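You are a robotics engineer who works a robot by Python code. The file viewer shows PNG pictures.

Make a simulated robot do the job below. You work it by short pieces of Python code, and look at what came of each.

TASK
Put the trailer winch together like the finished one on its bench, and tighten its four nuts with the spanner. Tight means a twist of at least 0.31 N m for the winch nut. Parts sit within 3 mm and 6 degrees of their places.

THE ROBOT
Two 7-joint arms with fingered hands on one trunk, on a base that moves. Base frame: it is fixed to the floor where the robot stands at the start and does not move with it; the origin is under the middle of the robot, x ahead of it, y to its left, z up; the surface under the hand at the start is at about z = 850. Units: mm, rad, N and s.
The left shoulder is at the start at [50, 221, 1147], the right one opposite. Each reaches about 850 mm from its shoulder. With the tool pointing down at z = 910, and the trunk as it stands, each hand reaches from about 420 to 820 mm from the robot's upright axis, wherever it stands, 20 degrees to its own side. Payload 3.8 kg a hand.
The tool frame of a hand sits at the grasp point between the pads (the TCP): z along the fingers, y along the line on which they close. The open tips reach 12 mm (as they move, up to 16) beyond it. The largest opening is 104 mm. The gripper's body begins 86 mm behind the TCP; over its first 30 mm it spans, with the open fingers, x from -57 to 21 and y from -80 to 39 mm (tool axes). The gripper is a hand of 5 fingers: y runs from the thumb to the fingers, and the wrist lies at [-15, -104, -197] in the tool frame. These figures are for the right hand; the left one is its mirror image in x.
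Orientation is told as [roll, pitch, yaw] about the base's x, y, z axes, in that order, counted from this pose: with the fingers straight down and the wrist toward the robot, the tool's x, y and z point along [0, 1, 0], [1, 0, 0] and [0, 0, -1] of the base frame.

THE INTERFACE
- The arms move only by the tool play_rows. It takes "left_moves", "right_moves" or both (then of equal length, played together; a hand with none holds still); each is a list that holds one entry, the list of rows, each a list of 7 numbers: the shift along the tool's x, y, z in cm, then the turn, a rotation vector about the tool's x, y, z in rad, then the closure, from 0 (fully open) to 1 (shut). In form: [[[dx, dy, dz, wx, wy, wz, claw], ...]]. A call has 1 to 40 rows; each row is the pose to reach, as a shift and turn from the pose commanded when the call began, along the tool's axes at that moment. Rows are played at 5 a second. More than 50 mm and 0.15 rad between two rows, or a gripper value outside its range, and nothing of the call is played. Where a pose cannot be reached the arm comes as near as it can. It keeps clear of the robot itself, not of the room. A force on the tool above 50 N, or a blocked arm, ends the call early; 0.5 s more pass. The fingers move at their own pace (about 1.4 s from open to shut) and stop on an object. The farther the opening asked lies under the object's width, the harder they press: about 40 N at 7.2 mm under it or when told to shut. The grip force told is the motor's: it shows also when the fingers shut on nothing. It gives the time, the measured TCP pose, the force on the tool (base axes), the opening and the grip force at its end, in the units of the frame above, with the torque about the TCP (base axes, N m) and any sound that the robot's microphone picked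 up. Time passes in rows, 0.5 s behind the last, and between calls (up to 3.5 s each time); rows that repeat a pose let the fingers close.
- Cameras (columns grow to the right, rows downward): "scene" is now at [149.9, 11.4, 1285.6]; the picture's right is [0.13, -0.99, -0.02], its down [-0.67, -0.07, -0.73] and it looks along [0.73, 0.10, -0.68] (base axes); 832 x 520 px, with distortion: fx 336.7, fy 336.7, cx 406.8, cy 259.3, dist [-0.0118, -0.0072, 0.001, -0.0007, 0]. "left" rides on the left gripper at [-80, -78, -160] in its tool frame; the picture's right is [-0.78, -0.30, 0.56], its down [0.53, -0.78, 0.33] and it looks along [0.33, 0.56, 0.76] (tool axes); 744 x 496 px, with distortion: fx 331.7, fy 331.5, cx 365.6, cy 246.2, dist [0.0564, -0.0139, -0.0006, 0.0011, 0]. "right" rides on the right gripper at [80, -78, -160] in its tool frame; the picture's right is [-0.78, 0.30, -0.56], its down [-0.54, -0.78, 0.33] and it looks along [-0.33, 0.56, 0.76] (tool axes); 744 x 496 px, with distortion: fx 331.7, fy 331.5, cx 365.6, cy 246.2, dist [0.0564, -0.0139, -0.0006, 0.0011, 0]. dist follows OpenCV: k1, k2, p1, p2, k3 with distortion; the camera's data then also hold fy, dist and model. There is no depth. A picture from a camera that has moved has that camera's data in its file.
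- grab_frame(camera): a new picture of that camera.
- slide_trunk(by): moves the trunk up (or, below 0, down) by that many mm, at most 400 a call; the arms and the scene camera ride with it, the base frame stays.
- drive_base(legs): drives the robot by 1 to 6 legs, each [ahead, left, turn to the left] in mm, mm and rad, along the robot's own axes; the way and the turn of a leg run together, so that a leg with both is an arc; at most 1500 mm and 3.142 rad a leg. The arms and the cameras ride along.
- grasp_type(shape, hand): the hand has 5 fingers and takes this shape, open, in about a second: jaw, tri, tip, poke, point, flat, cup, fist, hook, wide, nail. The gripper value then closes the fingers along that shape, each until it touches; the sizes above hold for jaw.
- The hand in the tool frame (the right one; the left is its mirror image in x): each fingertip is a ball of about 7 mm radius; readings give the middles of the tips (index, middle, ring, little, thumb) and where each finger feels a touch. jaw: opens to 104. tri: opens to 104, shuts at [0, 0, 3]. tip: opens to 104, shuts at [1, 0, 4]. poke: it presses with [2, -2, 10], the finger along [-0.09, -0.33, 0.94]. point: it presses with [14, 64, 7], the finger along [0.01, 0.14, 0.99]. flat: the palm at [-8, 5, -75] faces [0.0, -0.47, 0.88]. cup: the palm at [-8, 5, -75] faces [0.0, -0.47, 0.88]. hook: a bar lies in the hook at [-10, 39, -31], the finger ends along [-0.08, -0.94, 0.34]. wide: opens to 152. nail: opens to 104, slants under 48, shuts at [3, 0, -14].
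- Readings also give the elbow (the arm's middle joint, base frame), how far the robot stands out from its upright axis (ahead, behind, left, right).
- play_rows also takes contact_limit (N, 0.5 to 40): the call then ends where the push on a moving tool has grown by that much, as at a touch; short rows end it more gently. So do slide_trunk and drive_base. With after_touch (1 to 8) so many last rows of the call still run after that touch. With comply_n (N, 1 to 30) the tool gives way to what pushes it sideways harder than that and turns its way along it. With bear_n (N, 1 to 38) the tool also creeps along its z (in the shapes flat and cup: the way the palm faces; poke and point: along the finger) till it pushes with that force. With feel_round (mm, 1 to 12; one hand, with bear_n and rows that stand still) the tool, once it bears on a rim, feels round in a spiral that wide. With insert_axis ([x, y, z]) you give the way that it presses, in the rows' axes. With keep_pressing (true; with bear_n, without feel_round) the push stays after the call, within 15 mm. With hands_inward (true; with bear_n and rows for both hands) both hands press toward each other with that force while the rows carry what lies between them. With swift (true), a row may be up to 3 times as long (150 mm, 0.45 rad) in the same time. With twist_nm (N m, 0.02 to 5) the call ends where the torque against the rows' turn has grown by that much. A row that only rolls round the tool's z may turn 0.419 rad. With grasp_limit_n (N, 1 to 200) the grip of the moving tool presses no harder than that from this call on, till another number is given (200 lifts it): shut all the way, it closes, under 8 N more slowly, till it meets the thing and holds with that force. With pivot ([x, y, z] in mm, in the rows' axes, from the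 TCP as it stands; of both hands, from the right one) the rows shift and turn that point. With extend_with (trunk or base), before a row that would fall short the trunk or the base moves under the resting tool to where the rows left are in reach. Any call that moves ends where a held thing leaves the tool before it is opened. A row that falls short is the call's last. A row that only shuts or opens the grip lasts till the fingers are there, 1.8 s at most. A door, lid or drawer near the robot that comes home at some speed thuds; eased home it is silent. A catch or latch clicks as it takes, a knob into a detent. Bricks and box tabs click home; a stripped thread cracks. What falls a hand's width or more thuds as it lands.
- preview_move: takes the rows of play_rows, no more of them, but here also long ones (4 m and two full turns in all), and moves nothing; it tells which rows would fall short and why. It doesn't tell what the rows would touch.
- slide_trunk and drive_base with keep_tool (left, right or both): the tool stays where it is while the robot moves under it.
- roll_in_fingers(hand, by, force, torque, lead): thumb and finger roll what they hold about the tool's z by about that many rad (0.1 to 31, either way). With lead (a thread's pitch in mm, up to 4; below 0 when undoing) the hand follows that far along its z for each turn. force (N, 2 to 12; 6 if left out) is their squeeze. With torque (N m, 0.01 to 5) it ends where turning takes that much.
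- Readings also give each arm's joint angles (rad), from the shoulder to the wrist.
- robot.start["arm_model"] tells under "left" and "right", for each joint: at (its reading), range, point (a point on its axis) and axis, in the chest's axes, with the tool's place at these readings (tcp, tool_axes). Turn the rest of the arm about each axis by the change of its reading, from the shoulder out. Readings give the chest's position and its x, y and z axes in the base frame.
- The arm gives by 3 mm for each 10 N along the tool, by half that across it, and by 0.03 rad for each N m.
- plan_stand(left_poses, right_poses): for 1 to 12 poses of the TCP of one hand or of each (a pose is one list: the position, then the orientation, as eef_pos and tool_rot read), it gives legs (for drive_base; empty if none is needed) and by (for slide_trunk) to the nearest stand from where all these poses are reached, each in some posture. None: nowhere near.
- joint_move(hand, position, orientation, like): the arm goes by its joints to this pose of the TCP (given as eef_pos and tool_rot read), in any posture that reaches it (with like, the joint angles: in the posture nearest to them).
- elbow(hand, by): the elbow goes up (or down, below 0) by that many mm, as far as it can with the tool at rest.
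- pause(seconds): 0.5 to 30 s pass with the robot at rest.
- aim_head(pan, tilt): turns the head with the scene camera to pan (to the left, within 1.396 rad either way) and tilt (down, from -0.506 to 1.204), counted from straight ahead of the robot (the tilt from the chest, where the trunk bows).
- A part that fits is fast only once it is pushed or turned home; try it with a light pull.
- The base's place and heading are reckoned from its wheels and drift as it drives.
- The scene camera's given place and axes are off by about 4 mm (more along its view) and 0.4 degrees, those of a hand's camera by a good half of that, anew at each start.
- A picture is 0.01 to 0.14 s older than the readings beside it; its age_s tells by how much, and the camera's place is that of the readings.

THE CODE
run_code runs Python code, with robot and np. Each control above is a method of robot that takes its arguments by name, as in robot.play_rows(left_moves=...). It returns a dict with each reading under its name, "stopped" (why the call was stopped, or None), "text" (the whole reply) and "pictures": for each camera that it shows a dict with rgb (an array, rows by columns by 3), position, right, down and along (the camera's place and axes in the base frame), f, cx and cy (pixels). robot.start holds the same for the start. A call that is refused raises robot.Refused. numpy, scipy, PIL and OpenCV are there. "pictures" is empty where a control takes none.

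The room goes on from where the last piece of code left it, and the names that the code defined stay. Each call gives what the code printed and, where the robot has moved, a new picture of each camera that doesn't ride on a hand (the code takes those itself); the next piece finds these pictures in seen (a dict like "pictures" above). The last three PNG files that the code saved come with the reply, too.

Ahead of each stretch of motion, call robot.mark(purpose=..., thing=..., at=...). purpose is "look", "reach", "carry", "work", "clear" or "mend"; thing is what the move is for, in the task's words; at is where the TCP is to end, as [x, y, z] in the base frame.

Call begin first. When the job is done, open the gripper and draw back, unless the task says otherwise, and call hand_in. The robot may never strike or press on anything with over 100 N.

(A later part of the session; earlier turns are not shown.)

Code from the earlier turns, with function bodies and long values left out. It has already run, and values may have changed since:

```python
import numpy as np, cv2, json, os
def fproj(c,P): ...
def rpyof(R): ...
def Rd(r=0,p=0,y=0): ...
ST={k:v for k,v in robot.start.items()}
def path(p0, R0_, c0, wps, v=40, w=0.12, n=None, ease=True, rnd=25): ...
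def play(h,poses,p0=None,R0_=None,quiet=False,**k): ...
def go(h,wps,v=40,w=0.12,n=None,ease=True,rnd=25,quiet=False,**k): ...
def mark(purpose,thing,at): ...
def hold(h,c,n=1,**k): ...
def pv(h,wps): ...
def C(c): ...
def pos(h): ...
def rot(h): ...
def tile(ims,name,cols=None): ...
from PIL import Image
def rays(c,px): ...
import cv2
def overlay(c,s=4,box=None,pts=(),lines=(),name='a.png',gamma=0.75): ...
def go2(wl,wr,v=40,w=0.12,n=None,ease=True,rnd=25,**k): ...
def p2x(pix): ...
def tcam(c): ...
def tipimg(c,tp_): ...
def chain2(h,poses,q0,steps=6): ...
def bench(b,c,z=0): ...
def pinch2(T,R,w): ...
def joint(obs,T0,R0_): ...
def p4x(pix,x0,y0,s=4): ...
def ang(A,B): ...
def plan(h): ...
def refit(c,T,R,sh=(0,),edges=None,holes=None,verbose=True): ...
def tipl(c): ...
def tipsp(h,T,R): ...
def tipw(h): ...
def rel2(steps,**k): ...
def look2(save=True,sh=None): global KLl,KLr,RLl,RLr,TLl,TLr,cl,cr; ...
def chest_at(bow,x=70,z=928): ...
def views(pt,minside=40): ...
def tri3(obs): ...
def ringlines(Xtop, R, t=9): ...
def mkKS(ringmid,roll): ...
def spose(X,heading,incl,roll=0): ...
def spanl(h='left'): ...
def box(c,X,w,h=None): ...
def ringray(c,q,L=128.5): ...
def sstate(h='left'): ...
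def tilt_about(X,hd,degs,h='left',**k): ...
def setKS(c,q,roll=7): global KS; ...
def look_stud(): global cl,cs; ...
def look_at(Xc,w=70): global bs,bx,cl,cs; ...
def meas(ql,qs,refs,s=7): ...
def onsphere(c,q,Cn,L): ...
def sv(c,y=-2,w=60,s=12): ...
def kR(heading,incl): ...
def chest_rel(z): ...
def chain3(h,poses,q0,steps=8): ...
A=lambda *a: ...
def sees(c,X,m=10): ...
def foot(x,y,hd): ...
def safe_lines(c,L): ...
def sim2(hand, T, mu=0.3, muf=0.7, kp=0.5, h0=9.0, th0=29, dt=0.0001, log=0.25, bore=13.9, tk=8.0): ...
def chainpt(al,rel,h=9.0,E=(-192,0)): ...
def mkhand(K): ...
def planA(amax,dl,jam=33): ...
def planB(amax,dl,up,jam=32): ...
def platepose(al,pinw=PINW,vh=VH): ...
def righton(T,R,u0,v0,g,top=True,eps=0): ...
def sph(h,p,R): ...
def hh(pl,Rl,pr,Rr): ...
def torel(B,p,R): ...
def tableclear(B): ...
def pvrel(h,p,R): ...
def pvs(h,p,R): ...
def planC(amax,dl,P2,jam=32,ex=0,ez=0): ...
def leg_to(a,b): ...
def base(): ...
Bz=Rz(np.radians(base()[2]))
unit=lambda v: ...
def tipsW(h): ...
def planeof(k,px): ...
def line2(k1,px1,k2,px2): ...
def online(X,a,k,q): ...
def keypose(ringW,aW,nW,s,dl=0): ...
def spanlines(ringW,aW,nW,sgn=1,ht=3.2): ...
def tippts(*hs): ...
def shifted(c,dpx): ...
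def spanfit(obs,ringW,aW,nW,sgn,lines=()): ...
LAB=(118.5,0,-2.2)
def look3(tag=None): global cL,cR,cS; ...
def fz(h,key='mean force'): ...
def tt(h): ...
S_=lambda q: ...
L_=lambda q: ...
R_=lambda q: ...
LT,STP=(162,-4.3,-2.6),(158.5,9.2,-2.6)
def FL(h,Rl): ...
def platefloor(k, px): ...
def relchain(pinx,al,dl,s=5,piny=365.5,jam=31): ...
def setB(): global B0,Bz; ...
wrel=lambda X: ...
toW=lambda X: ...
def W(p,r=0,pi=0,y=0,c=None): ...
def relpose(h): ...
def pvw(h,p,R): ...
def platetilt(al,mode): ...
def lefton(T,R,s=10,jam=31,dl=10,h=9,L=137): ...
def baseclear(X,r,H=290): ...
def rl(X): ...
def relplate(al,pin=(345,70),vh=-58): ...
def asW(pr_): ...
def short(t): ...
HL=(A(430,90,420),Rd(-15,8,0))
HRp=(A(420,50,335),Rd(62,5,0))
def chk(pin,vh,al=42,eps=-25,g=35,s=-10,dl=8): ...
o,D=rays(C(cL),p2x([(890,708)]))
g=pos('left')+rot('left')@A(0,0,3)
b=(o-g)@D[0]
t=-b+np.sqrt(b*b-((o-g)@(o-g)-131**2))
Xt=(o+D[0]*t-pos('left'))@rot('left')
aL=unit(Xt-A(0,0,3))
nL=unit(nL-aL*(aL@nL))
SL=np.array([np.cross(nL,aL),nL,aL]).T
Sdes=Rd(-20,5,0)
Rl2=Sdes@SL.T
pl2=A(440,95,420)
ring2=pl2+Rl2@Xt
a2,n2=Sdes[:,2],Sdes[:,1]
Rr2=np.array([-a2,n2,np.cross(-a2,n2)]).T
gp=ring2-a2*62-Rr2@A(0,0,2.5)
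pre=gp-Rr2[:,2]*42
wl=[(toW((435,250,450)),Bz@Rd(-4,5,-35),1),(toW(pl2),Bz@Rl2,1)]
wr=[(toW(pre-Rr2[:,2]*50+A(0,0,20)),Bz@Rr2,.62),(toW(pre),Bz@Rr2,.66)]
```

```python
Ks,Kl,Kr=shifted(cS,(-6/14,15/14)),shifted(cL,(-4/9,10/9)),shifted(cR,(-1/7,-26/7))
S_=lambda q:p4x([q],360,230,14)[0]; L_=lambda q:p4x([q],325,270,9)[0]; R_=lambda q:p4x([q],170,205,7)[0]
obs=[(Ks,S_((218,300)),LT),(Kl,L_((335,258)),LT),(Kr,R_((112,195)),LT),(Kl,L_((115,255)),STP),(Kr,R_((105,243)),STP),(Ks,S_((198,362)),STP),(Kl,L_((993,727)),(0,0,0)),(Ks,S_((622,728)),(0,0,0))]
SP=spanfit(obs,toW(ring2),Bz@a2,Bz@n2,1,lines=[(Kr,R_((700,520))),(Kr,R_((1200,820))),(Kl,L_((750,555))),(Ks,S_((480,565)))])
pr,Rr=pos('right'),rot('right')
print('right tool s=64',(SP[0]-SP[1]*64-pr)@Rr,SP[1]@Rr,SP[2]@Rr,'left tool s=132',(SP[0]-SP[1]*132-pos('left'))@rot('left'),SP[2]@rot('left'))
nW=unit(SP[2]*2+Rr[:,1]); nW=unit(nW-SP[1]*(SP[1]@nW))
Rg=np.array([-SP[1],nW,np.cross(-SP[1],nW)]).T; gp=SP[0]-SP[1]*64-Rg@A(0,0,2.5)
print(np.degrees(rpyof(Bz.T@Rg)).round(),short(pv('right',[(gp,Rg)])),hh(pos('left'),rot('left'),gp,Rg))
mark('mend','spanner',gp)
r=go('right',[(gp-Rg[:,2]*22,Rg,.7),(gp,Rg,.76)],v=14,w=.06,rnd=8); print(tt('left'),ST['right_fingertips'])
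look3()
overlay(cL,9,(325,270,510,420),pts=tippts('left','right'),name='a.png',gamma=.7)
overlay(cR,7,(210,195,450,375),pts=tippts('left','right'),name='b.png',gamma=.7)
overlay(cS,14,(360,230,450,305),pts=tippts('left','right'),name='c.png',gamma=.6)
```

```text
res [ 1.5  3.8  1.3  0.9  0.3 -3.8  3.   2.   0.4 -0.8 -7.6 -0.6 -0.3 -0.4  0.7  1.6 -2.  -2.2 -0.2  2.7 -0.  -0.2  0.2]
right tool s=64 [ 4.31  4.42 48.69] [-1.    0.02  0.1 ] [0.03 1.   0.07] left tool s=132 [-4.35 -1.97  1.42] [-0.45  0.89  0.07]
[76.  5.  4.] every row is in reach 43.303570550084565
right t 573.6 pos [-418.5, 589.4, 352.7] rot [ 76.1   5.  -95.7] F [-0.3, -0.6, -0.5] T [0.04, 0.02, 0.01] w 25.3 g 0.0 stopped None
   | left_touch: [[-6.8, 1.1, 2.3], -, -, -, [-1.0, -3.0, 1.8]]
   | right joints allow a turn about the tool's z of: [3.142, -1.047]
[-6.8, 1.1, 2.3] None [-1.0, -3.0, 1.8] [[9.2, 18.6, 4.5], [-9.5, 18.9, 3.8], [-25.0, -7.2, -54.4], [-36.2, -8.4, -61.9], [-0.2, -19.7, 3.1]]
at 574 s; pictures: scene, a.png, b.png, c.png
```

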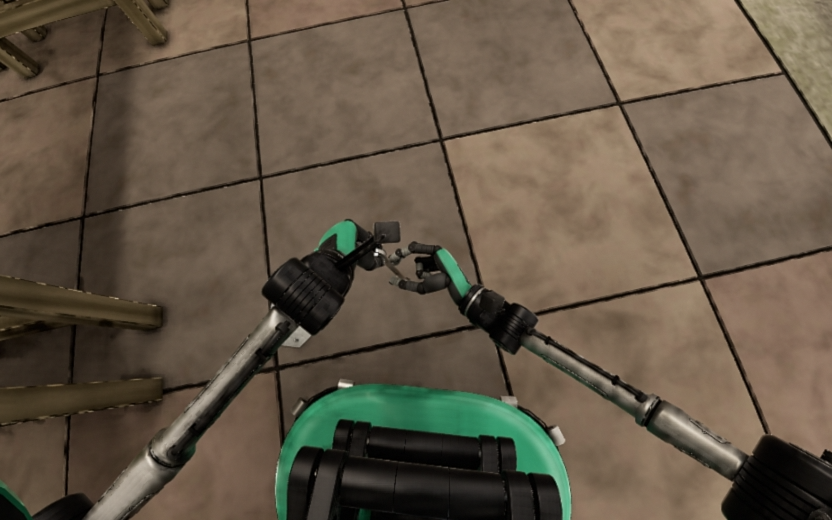

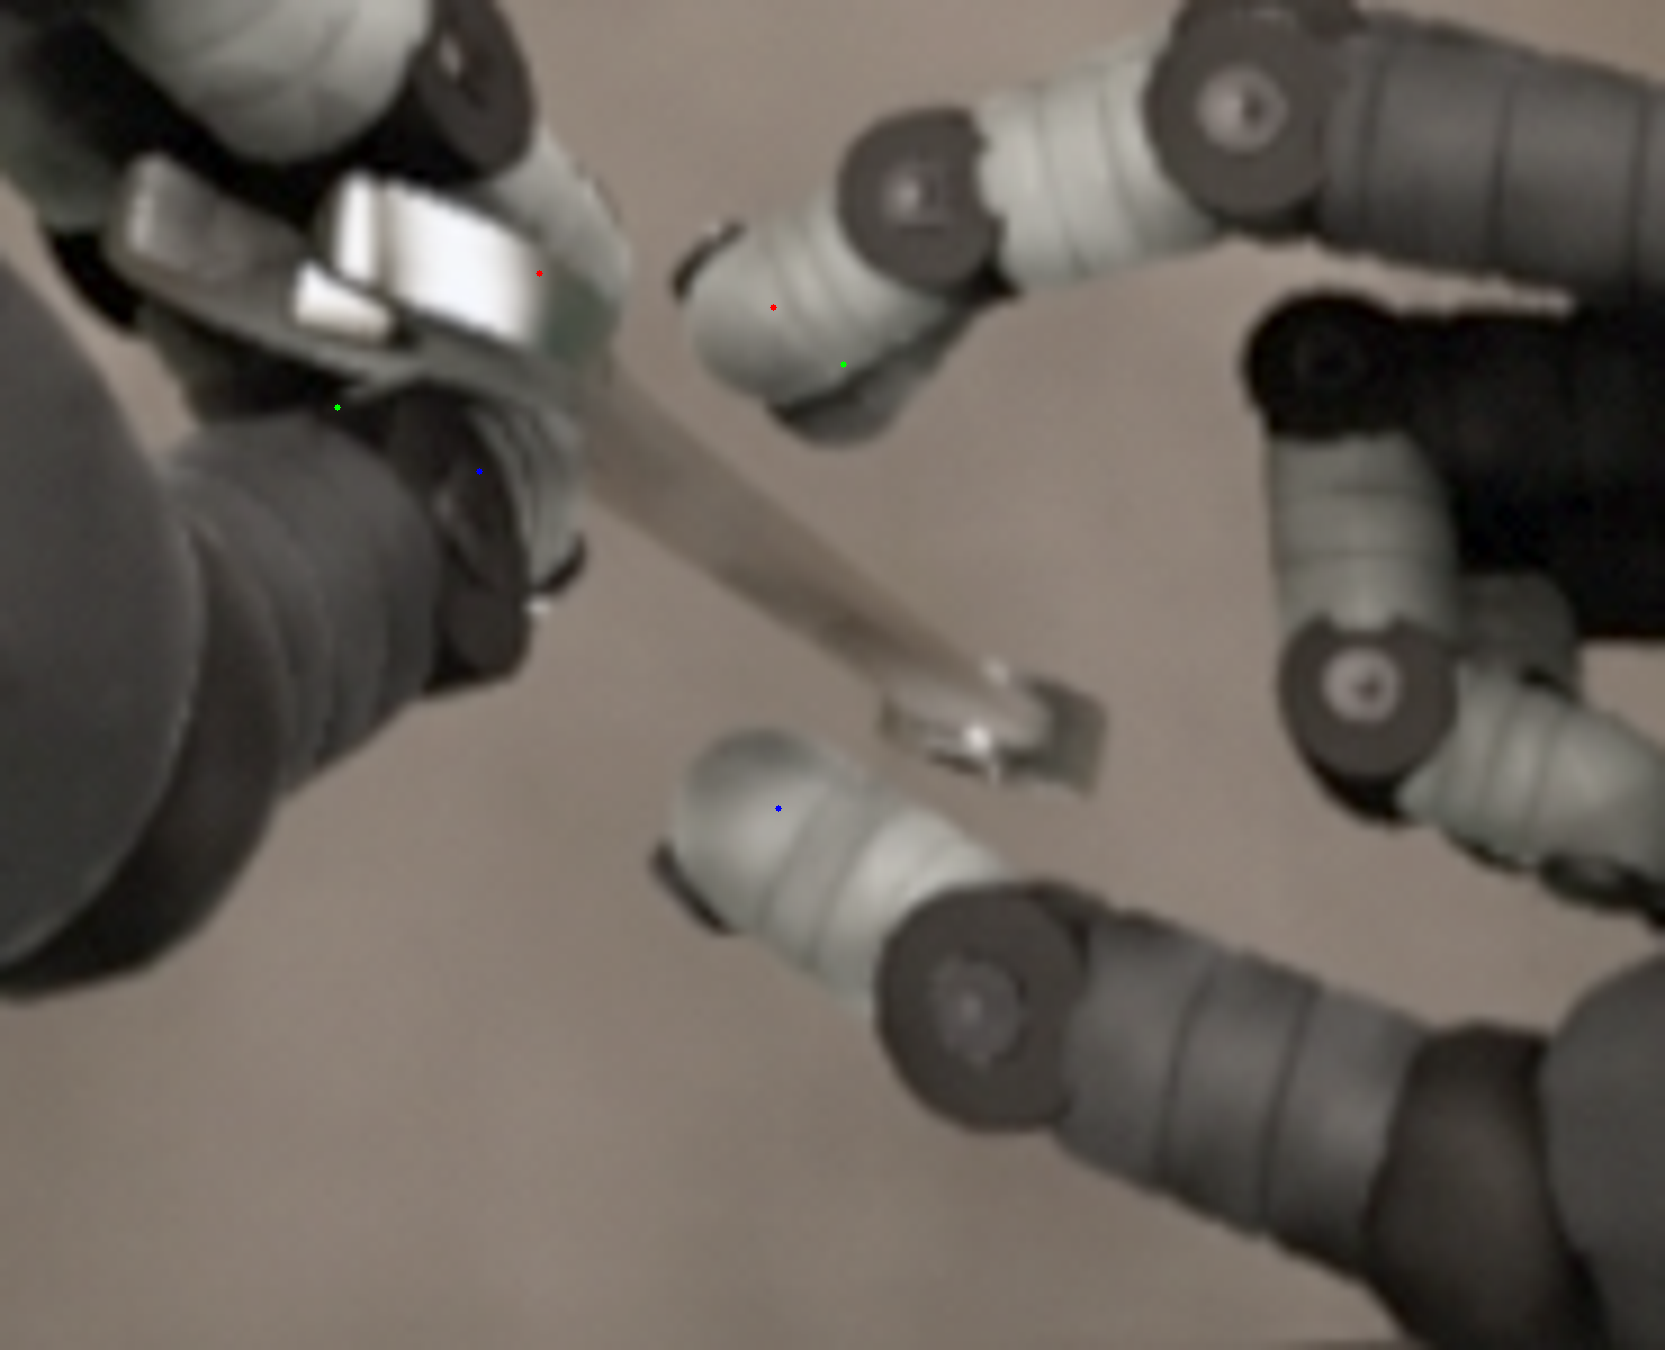

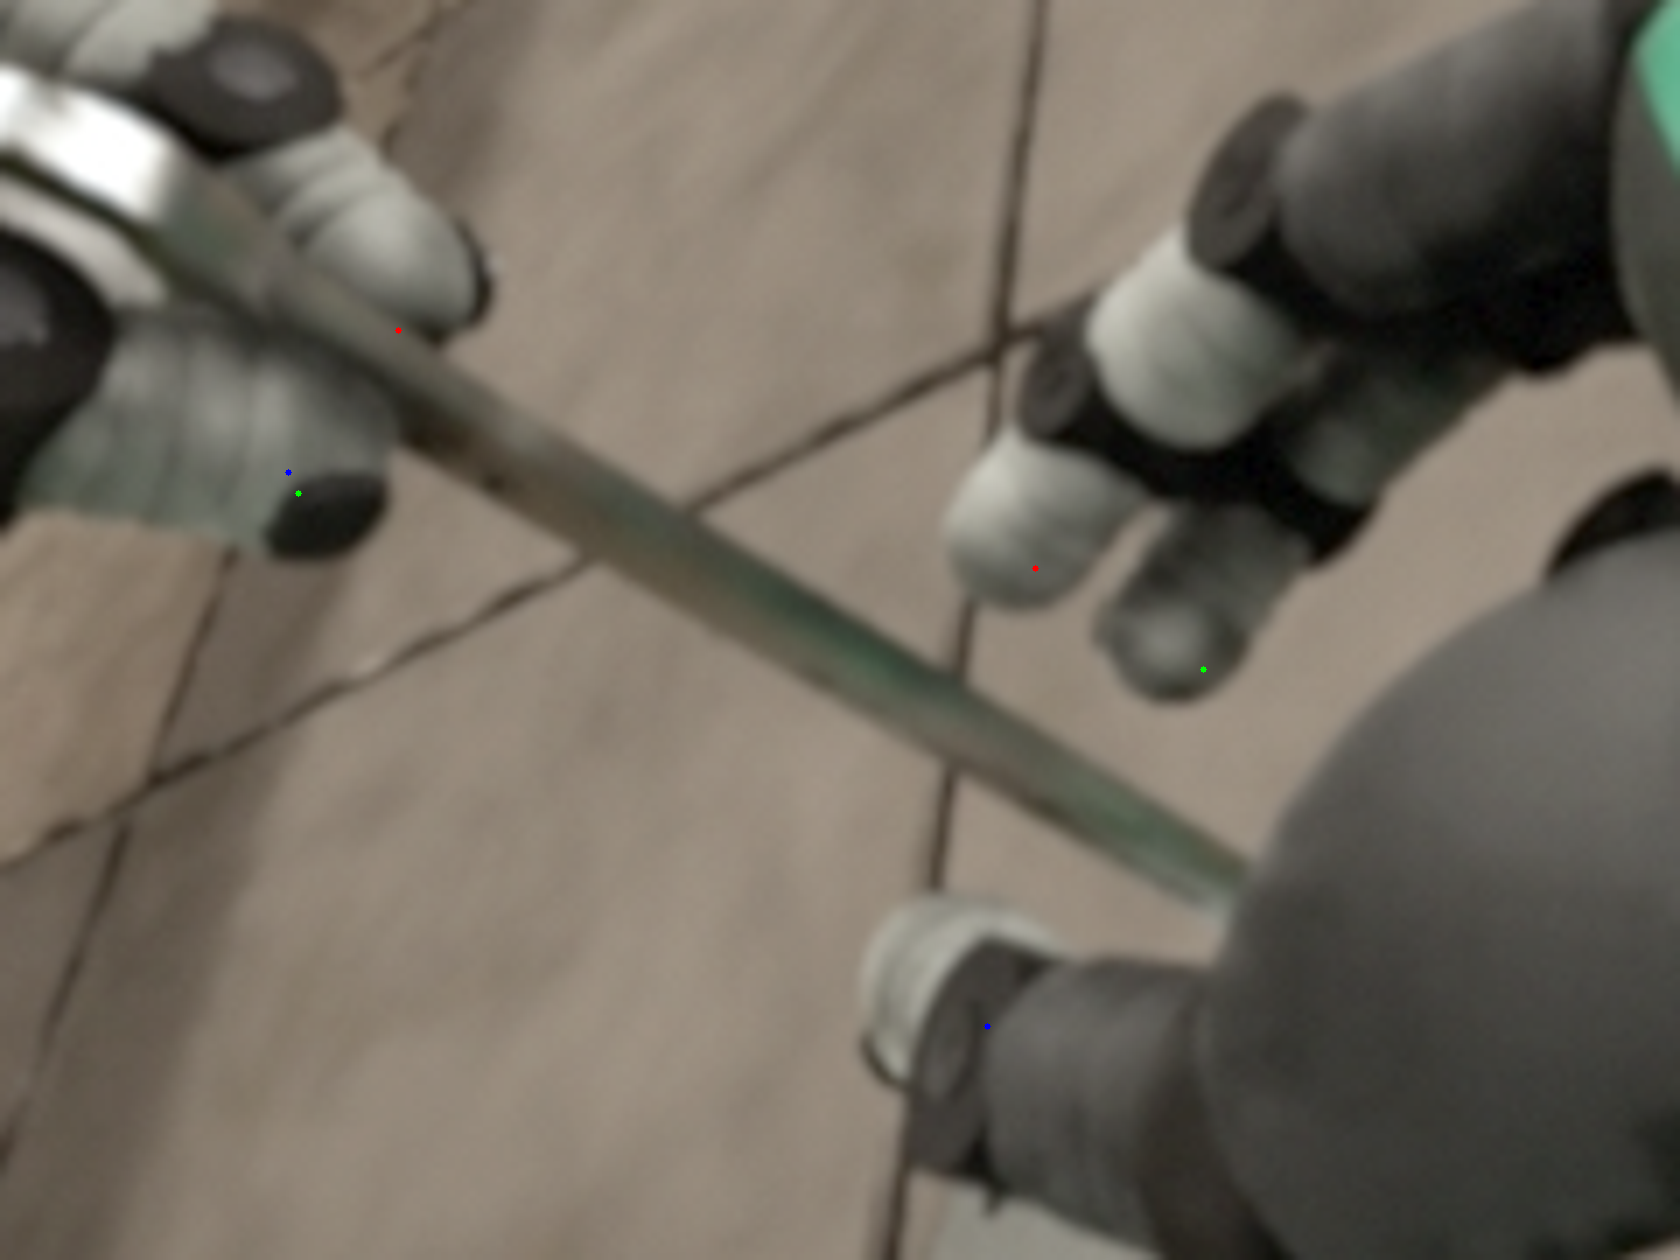

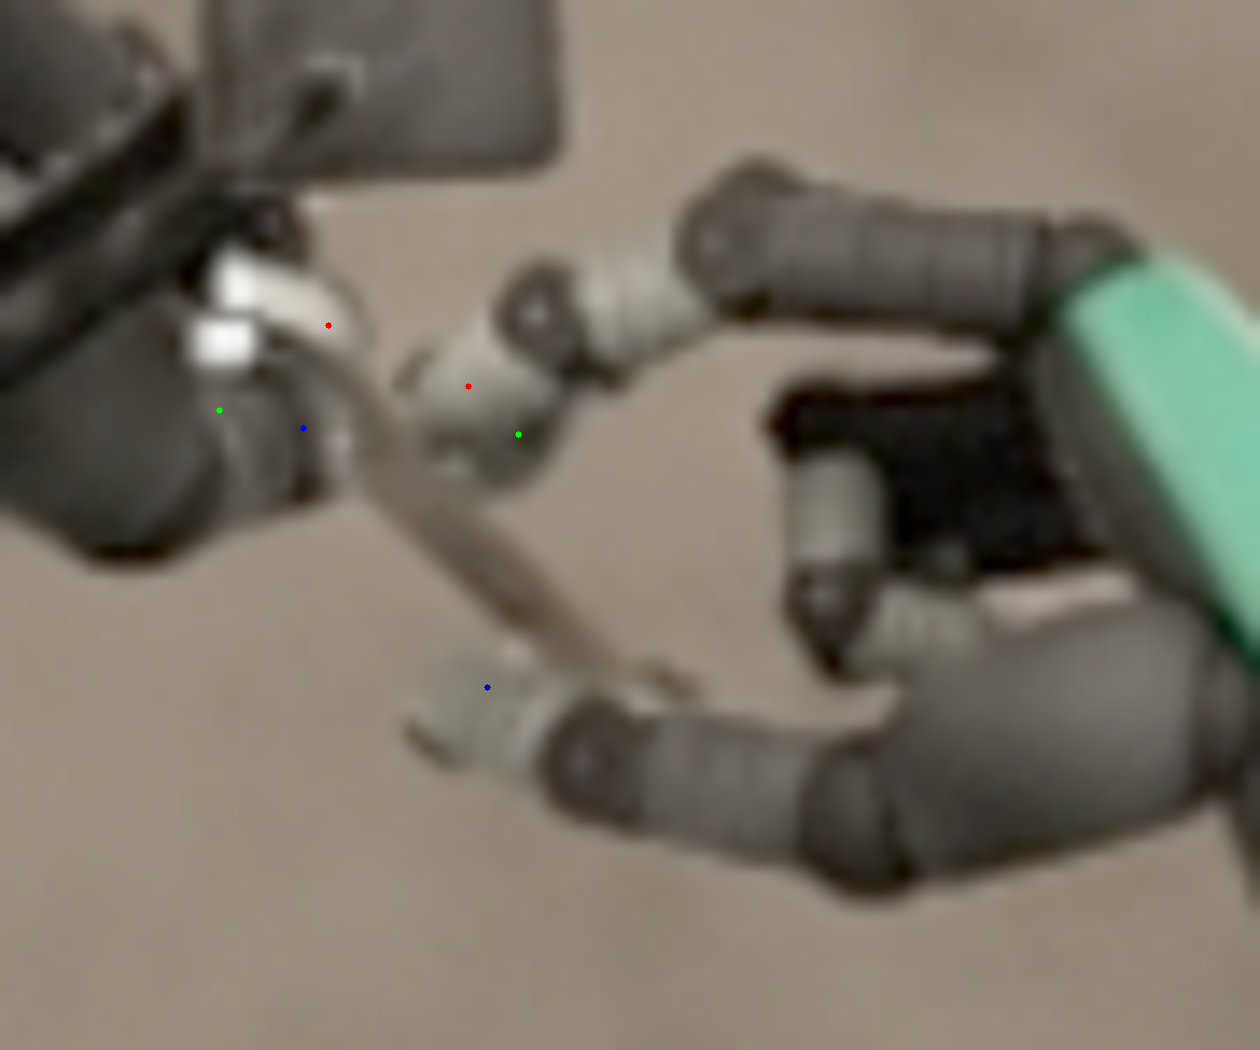

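```python
Ks,Kl,Kr=shifted(cS,(-5/14,12/14)),shifted(cL,(-3/9,8/9)),shifted(cR,(-20/7,-36/7))
R_=lambda q:p4x([q],210,195,7)[0]
pr,Rr=pos('right'),rot('right'); pl,Rl=pos('left'),rot('left')
def intool(K_,q,x=0):
    o,D=rays(K_,[q]); ot=(o-pr)@Rr; dt=D[0]@Rr; return ot+dt*(x-ot[0])/dt[0]
neckx=((pl+Rl@A(-3.9,-1,2)-pr)@Rr); print('neck in right tool',neckx)
ringl=intool(Kl,L_((993,727)),neckx[0]-131); rings=intool(Ks,S_((622,728)),neckx[0]-131); print('ring',ringl,rings)
apex=intool(Kl,L_((408,325)),neckx[0]+11); print('apex',apex)
for N in(neckx,apex):
    print('mid',N+(ringl-N)*N[0]/(N[0]-ringl[0]))
X,a,an=line2(Kr,[R_(q) for q in((600,515),(900,695),(1200,865))],Kl,[L_(q) for q in((640,462),(750,555),(880,648))]); Xt=(X-pr)@Rr; at=a@Rr; print(an,Xt-at*Xt[0]/at[0],at)
for y in(-2,0,2):
    o,D=rays(Kr,[R_((1000,752))]); ot=(o-pr)@Rr; dt=D[0]@Rr; print('right cam at y',y,ot+dt*(y-ot[1])/dt[1])
```

```text
neck in right tool [67.68 -1.36  3.1 ]
ring [-63.32  -1.54   2.11] [-63.32   0.33   3.02]
apex [78.68 -2.19  3.99]
mid [ 0.   -1.46  2.59]
mid [ 0.   -1.83  2.95]
6.174615041001966 [ 0.   -6.19 -4.91] [-0.98  0.11  0.19]
right cam at y -2 [ 3.01 -2.    4.45]
right cam at y 0 [0.98 0.   8.62]
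right cam at y 2 [-1.04  2.   12.8 ]
at 574 s; pictures: none, as the robot has not moved
```

```python
mark('mend','spanner',pr)
r=hold('right',1,2,grasp_limit_n=11); print(ST['right_fingertips'],tt('left'))
ok=all(ST['right_touch'][i] is not None for i in(0,1,4))
if ok:
    pr,Rr=pos('right'),rot('right')
    Rk=np.array([np.cross(Rr[:,1],-Rr[:,0]),Rr[:,1],-Rr[:,0]]).T
    pk=pr+Rr@A(74.5,-2.5,3)-Rk@A(0,0,3)
    print(short(pv('left',[(pk,Rk)])),(pk-pl)@Rl)
    mark('mend','spanner',pk)
    r=play('left',[(pl,Rl,.88),(pl,Rl,.78)]+path(pl,Rl,.76,[(pk,Rk,.78)],n=8)); print(ST['left_fingertips'],ST['right_fingertips'])
look3()
overlay(cL,10,(300,240,470,380),pts=tippts('left','right'),name='a.png',gamma=.7)
overlay(cR,8,box(cR,pos('left'),210,180),pts=tippts('left','right'),name='b.png',gamma=.8); print(box(cR,pos('left'),210,180))
overlay(cS,14,(350,230,440,305),pts=tippts('left','right'),name='c.png',gamma=.6)
```

```text
right t 575.7 pos [-419.0, 589.4, 352.7] rot [ 76.1   5.  -95.8] F [0.1, -1.1, -0.3] T [0.02, -0.03, -0.01] w 1.0 g 10.8 stopped None
   | left_mean force: [-0.03, 0.28, -0.61]
   | left_touch: [[-6.0, 0.9, 2.1], -, -, -, [-0.9, -2.7, 1.5]]
   | right_mean force: [0.14, -0.27, 0.12]
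   | right_touch: [[9.1, 0.3, 4.3], [-7.2, -0.8, 3.0], -, -, [-0.1, -4.9, 2.4]]
   | right joints allow a turn about the tool's z of: [3.142, -1.047]
[[9.2, 4.2, 3.7], [-7.6, 4.6, 3.1], [-25.1, -6.7, -62.4], [-35.9, -7.8, -68.1], [0.4, -10.6, 3.2]] [-6.0, 0.9, 2.1] None [-0.9, -2.7, 1.5]
every row is in reach [-5.76 -2.27 -7.51]
left t 579.3 pos [-397.4, 582.5, 428.5] rot [-13.9   5.  -95.7] F [0.5, -0.9, -0.7] T [0.01, -0.03, 0.0] w 22.5 g 0.0 stopped None
   | right_touch: [[9.2, -0.7, 3.9], [-9.2, -0.6, 3.9], -, -, [-0.2, -5.3, 2.0]]
   | left joints allow a turn about the tool's z of: [4.363, -0.873]
[[-8.6, 18.0, 3.8], [8.7, 18.9, 3.9], [25.4, -7.2, -55.5], [35.7, -8.1, -62.0], [0.5, -19.1, 2.9]] [[9.2, 4.2, 3.7], [-8.2, 4.8, 3.8], [-25.2, -4.6, -65.9], [-36.8, -6.5, -71.2], [0.1, -9.9, 2.2]]
(131, 148, 341, 328)
at 579 s; pictures: scene, a.png, b.png, c.png
```

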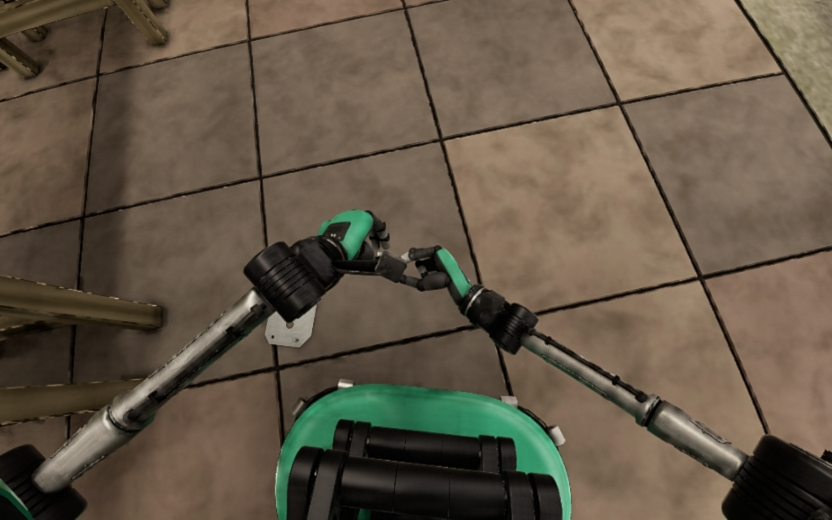

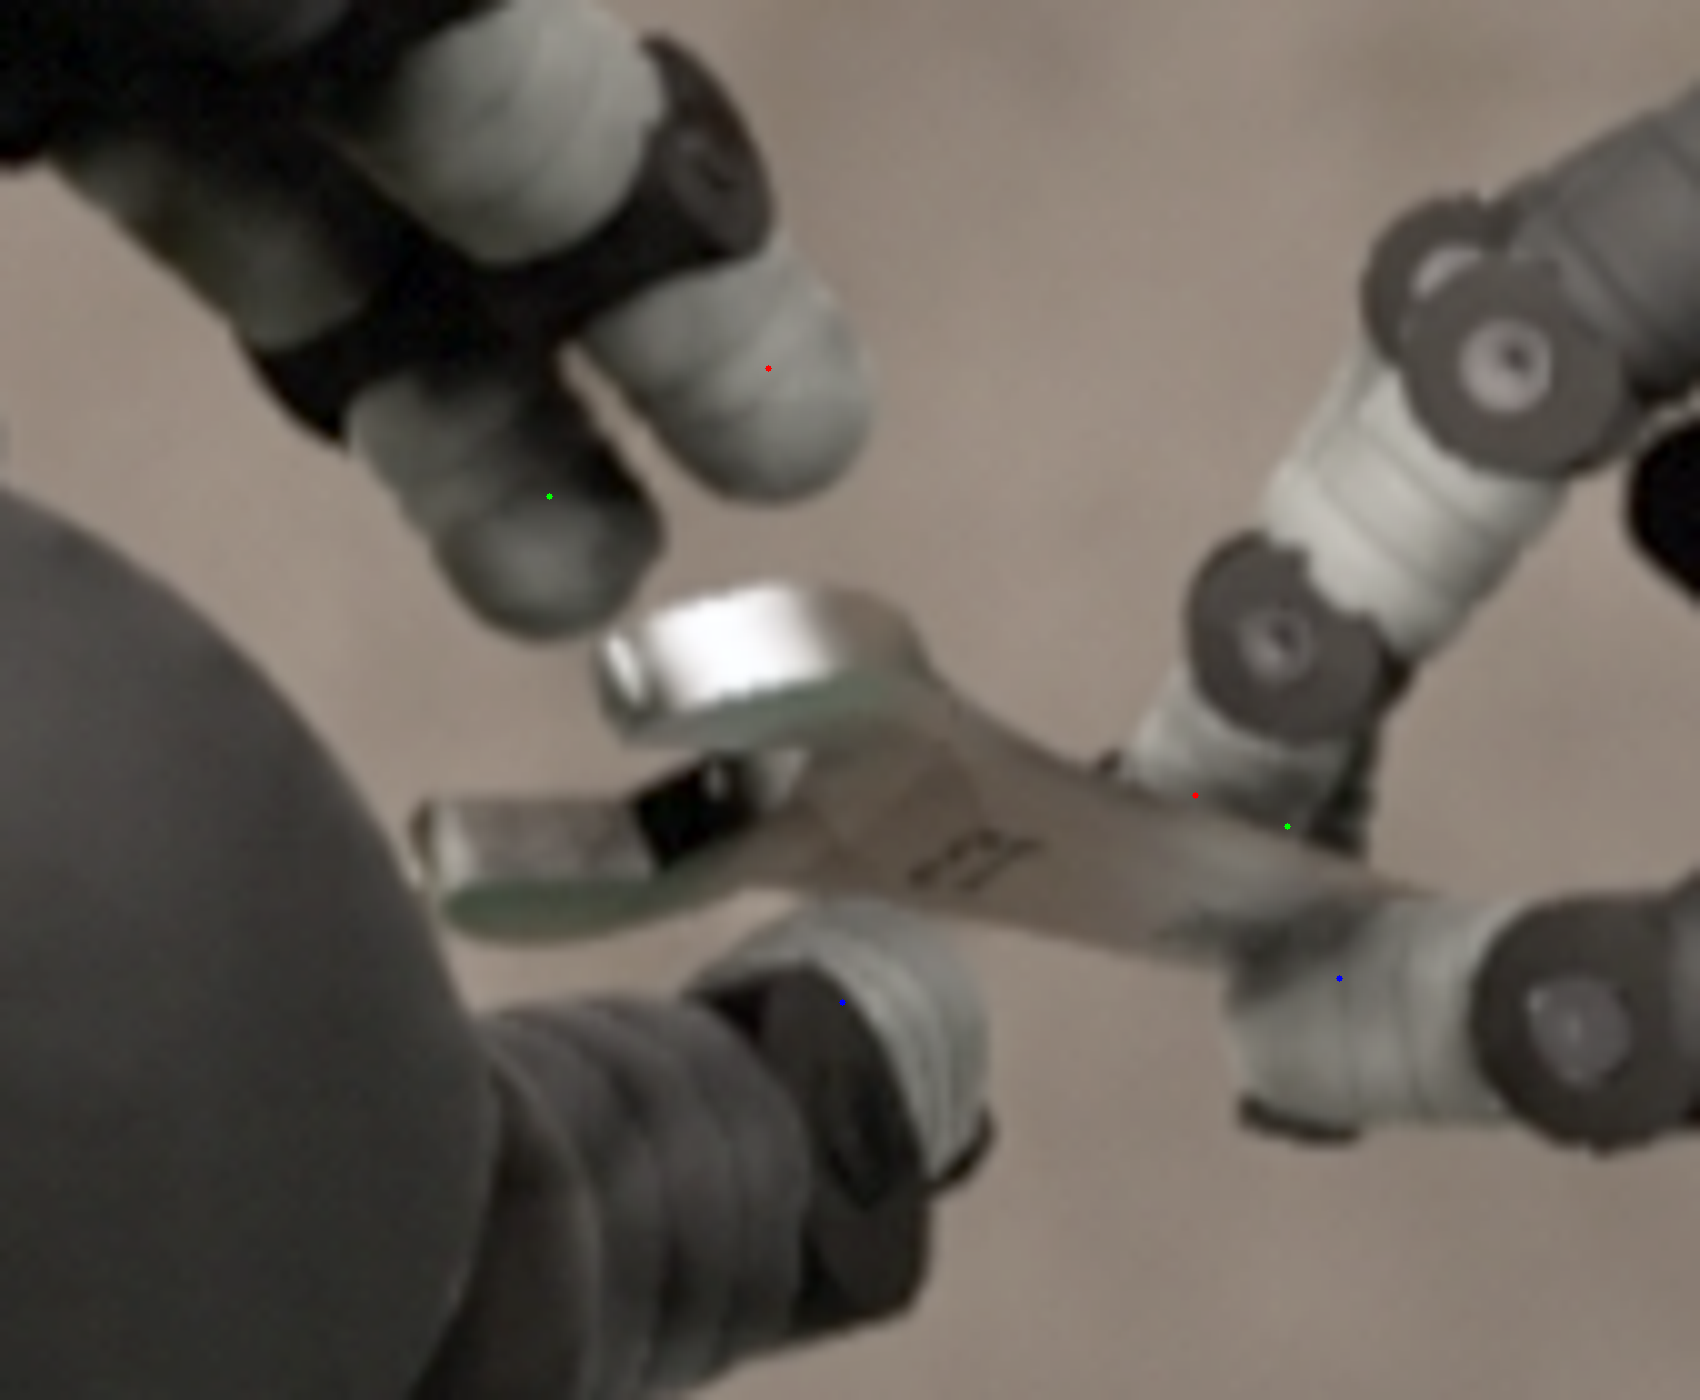

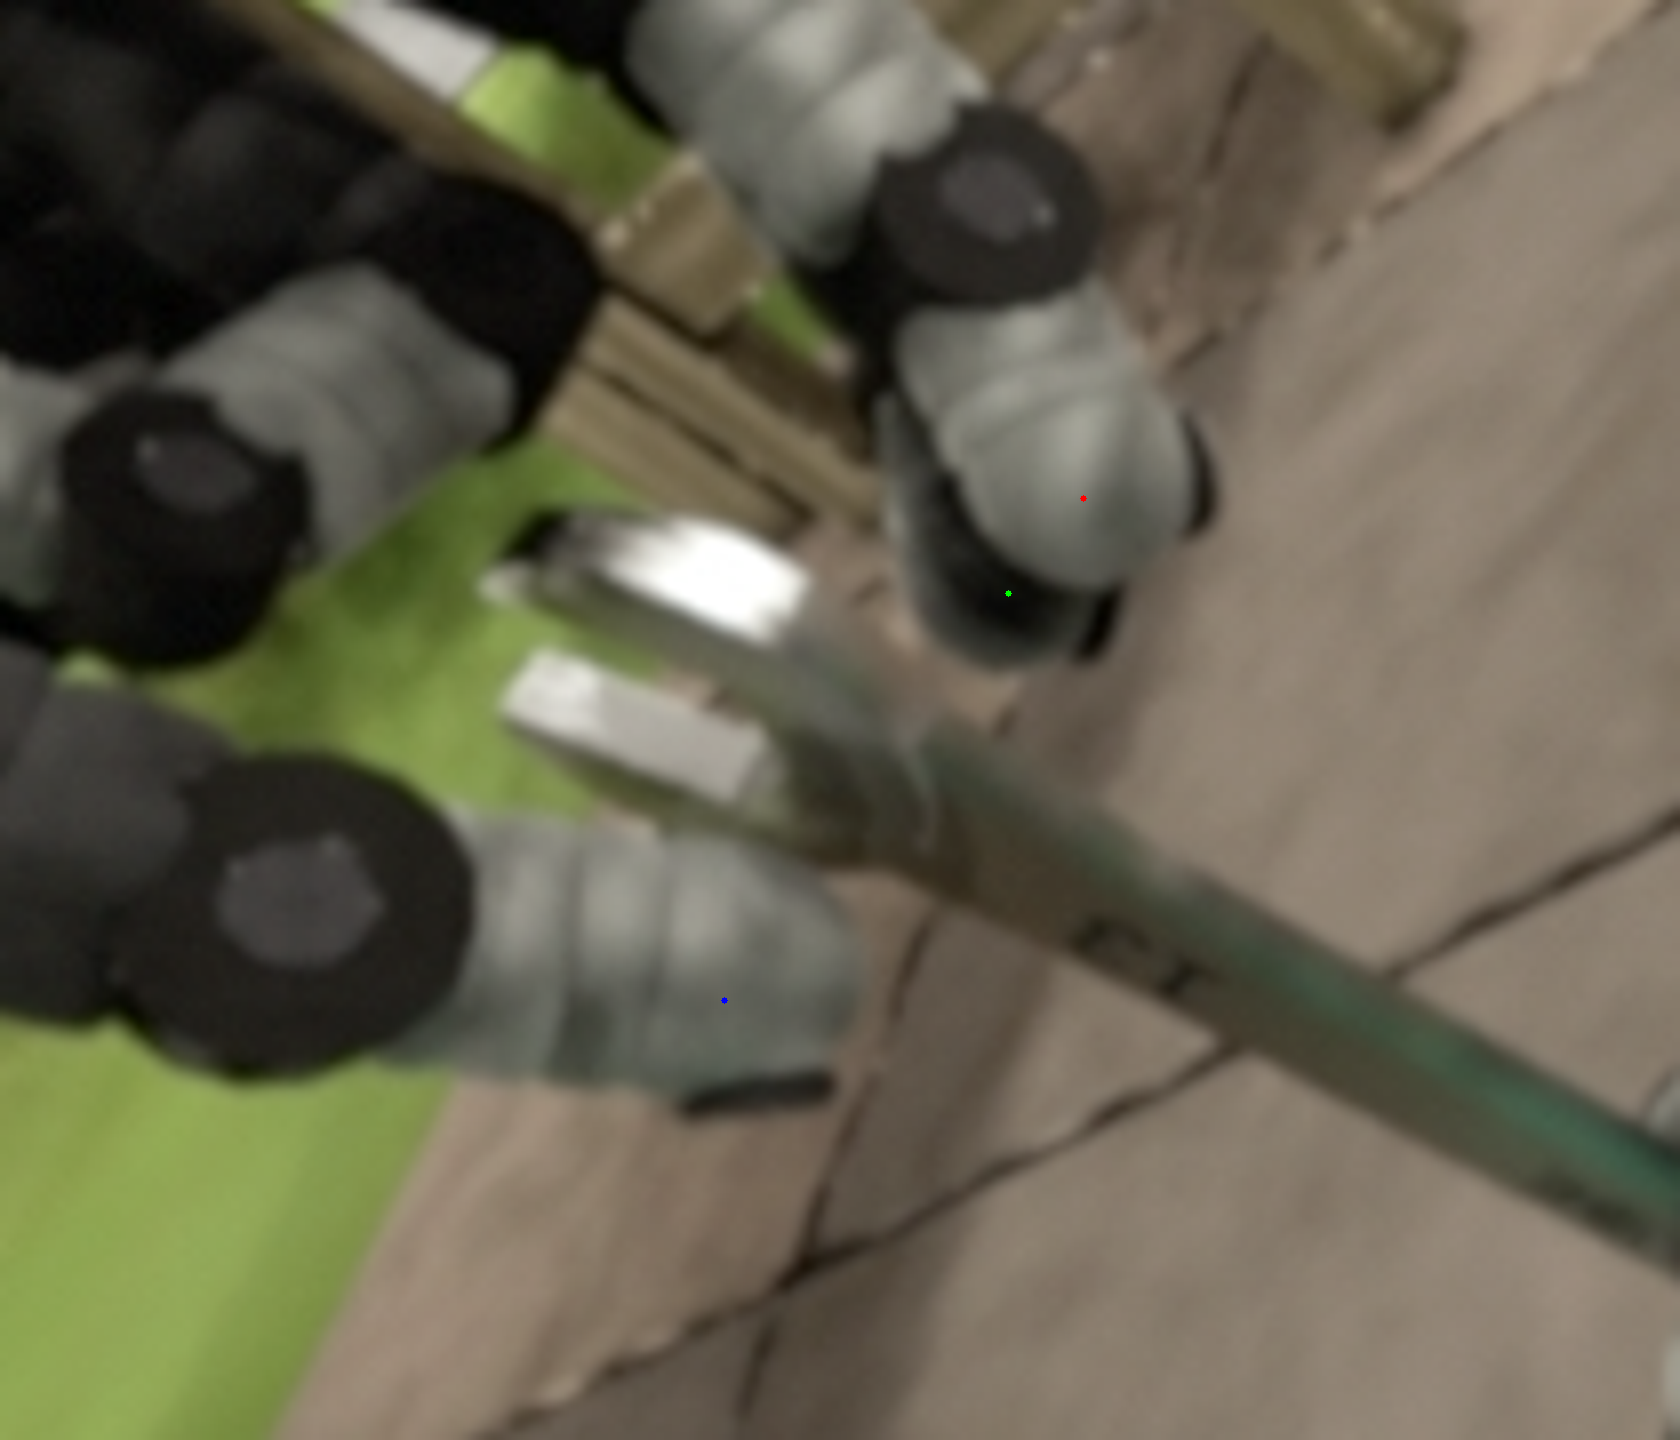

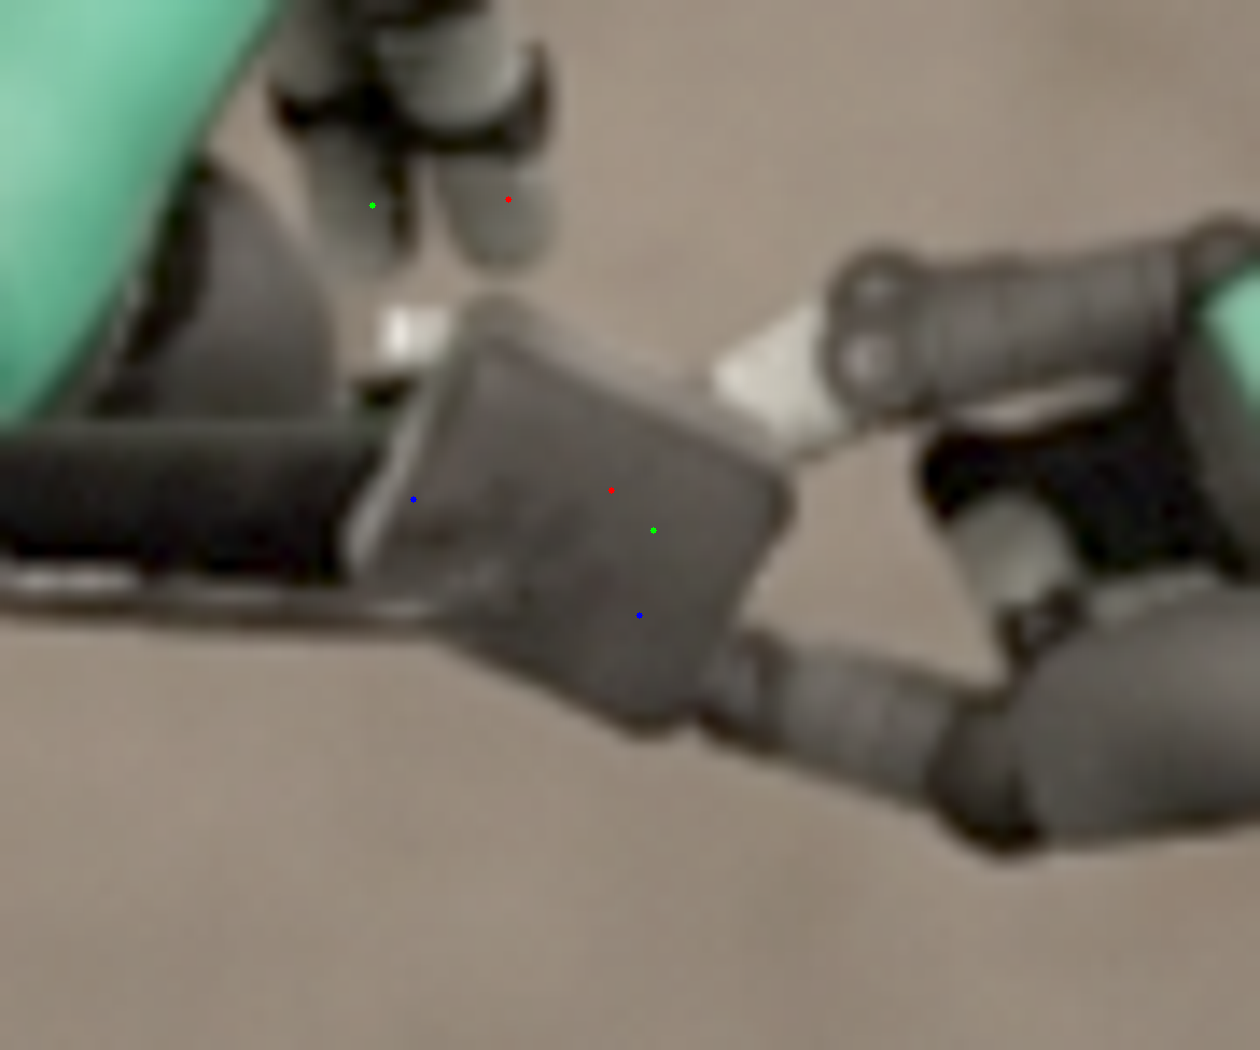

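```python
Kl,Kr=shifted(cL,(0.7,2.2)),shifted(cR,(3/8,-26/8))
L_=lambda q:p4x([q],300,240,10)[0]; R_=lambda q:p4x([q],131,148,8)[0]
obs=[(Kl,L_((625,738)),LT),(Kr,R_((487,595)),LT),(Kl,L_((440,893)),STP),(Kr,R_((503,712)),STP),(Kl,L_((750,828)),(143,0,-2.6)),
     (Kl,L_((745,888)),(136.5,8.5,-2.3)),(Kr,R_((885,872)),(136.5,8.5,-2.3)),(Kl,L_((945,705)),(136.5,-8.5,-2.3)),(Kr,R_((918,775)),(136.5,-8.5,-2.3)),(Kl,L_((975,860)),LAB),(Kr,R_((1148,958)),LAB)]
pr,Rr=pos('right'),rot('right'); pl,Rl=pos('left'),rot('left')
SP=spanfit(obs,pr+Rr@A(-64,-3,3),-Rr[:,0],Rr[:,1],1,lines=[(Kr,R_((1600,1165)))])
print('in left tool: s=138',(SP[0]-SP[1]*138-pl)@Rl,'a',SP[1]@Rl,'n',SP[2]@Rl)
print('in right tool s=64',(SP[0]-SP[1]*64-pr)@Rr,SP[1]@Rr,SP[2]@Rr)
ims=[]
for cc,K_,bx,s in((cL,Kl,(320,260,470,370),7),(cR,Kr,(170,180,370,340),5)):
    im=overlay(cc,s,bx,name=None,gamma=.75)
    for Pp,col in spanlines(*SP,ht=2.6): cv2.polylines(im,[np.round((fproj(K_,Pp)-bx[:2]+.5)*s-.5).astype(np.int32)],False,col,1,cv2.LINE_AA)
    ims.append(Image.fromarray(im))
tile(ims,'a.png')
```

```text
res [-0.8  0.7  0.6 -2.   1.5  0.3  1.2 -1.1  0.8  0.6 -1.5  2.2 -1.6 -0.9 -0.3  3.5  0.9 -1.6  1.1  1.1  0.7 -1.1 -1.4 -0.   0.1  0.2]
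in left tool: s=138 [-0.65 -5.22  4.21] a [-0.06  0.03  1.  ] n [ 0.07  1.   -0.03]
in right tool s=64 [ 1.03 -4.84 -1.73] [-1.    0.03 -0.06] [0.02 1.   0.07]
at 579 s; pictures: a.png
```

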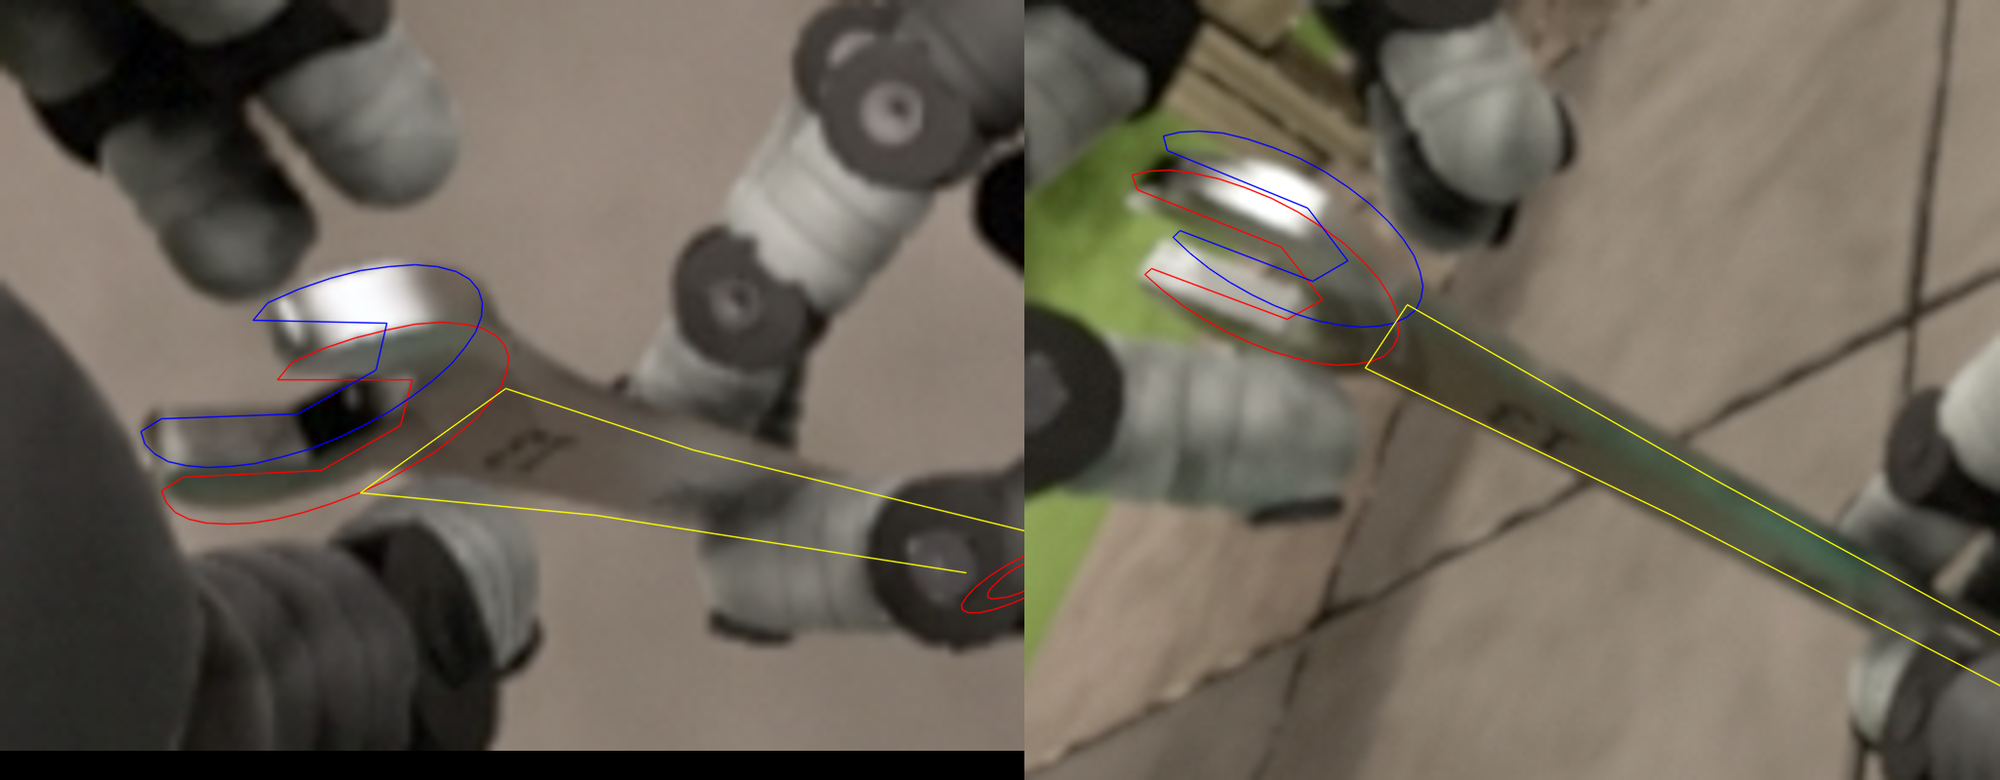

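```python
pk=pl+Rl@A(-0.6,-3.6,0.2)
mark('mend','spanner',pk)
r=play('left',[(pk,Rl,.8),(pk,Rl,.82),(pk,Rl,.84),(pk,Rl,1),(pk,Rl,1)],grasp_limit_n=11); print((pos('left')-pl)@Rl,ST['left_fingertips'],ST['right_fingertips'])
look3()
tile([Image.fromarray(overlay(cL,7,(310,250,450,360),pts=tippts('left'),name=None,gamma=.7)),Image.fromarray(overlay(cR,5,(160,170,340,324),pts=tippts('left'),name=None,gamma=.7))],'a.png')
```

```text
left t 581.8 pos [-398.3, 585.7, 429.1] rot [-13.8   5.  -95.6] F [-0.2, -0.2, -0.3] T [-0.04, 0.03, 0.0] w 0.8 g 11.1 stopped None
   | left_mean force: [-0.06, -0.12, 0.29]
   | left_touch: [[-9.8, 2.0, 4.0], [8.1, 1.9, 4.1], -, -, [-0.9, -4.1, 3.1]]
   | right_mean force: [0.05, 0.22, -0.06]
   | right_touch: [[8.9, -1.2, 4.0], [-8.6, -0.5, 4.2], -, -, [0.5, -4.4, 1.0]]
   | left joints allow a turn about the tool's z of: [4.363, -0.873]
[-1.26 -3.14 -0.03] [[-9.6, 6.1, 3.7], [8.2, 6.1, 4.0], [24.4, -7.3, -62.7], [35.6, -8.3, -67.9], [0.7, -9.5, 2.8]] [[8.4, 3.3, 4.3], [-8.9, 4.3, 4.5], [-25.2, -4.6, -65.9], [-36.8, -6.5, -71.2], [0.2, -10.8, 3.2]]
at 582 s; pictures: scene, a.png
```

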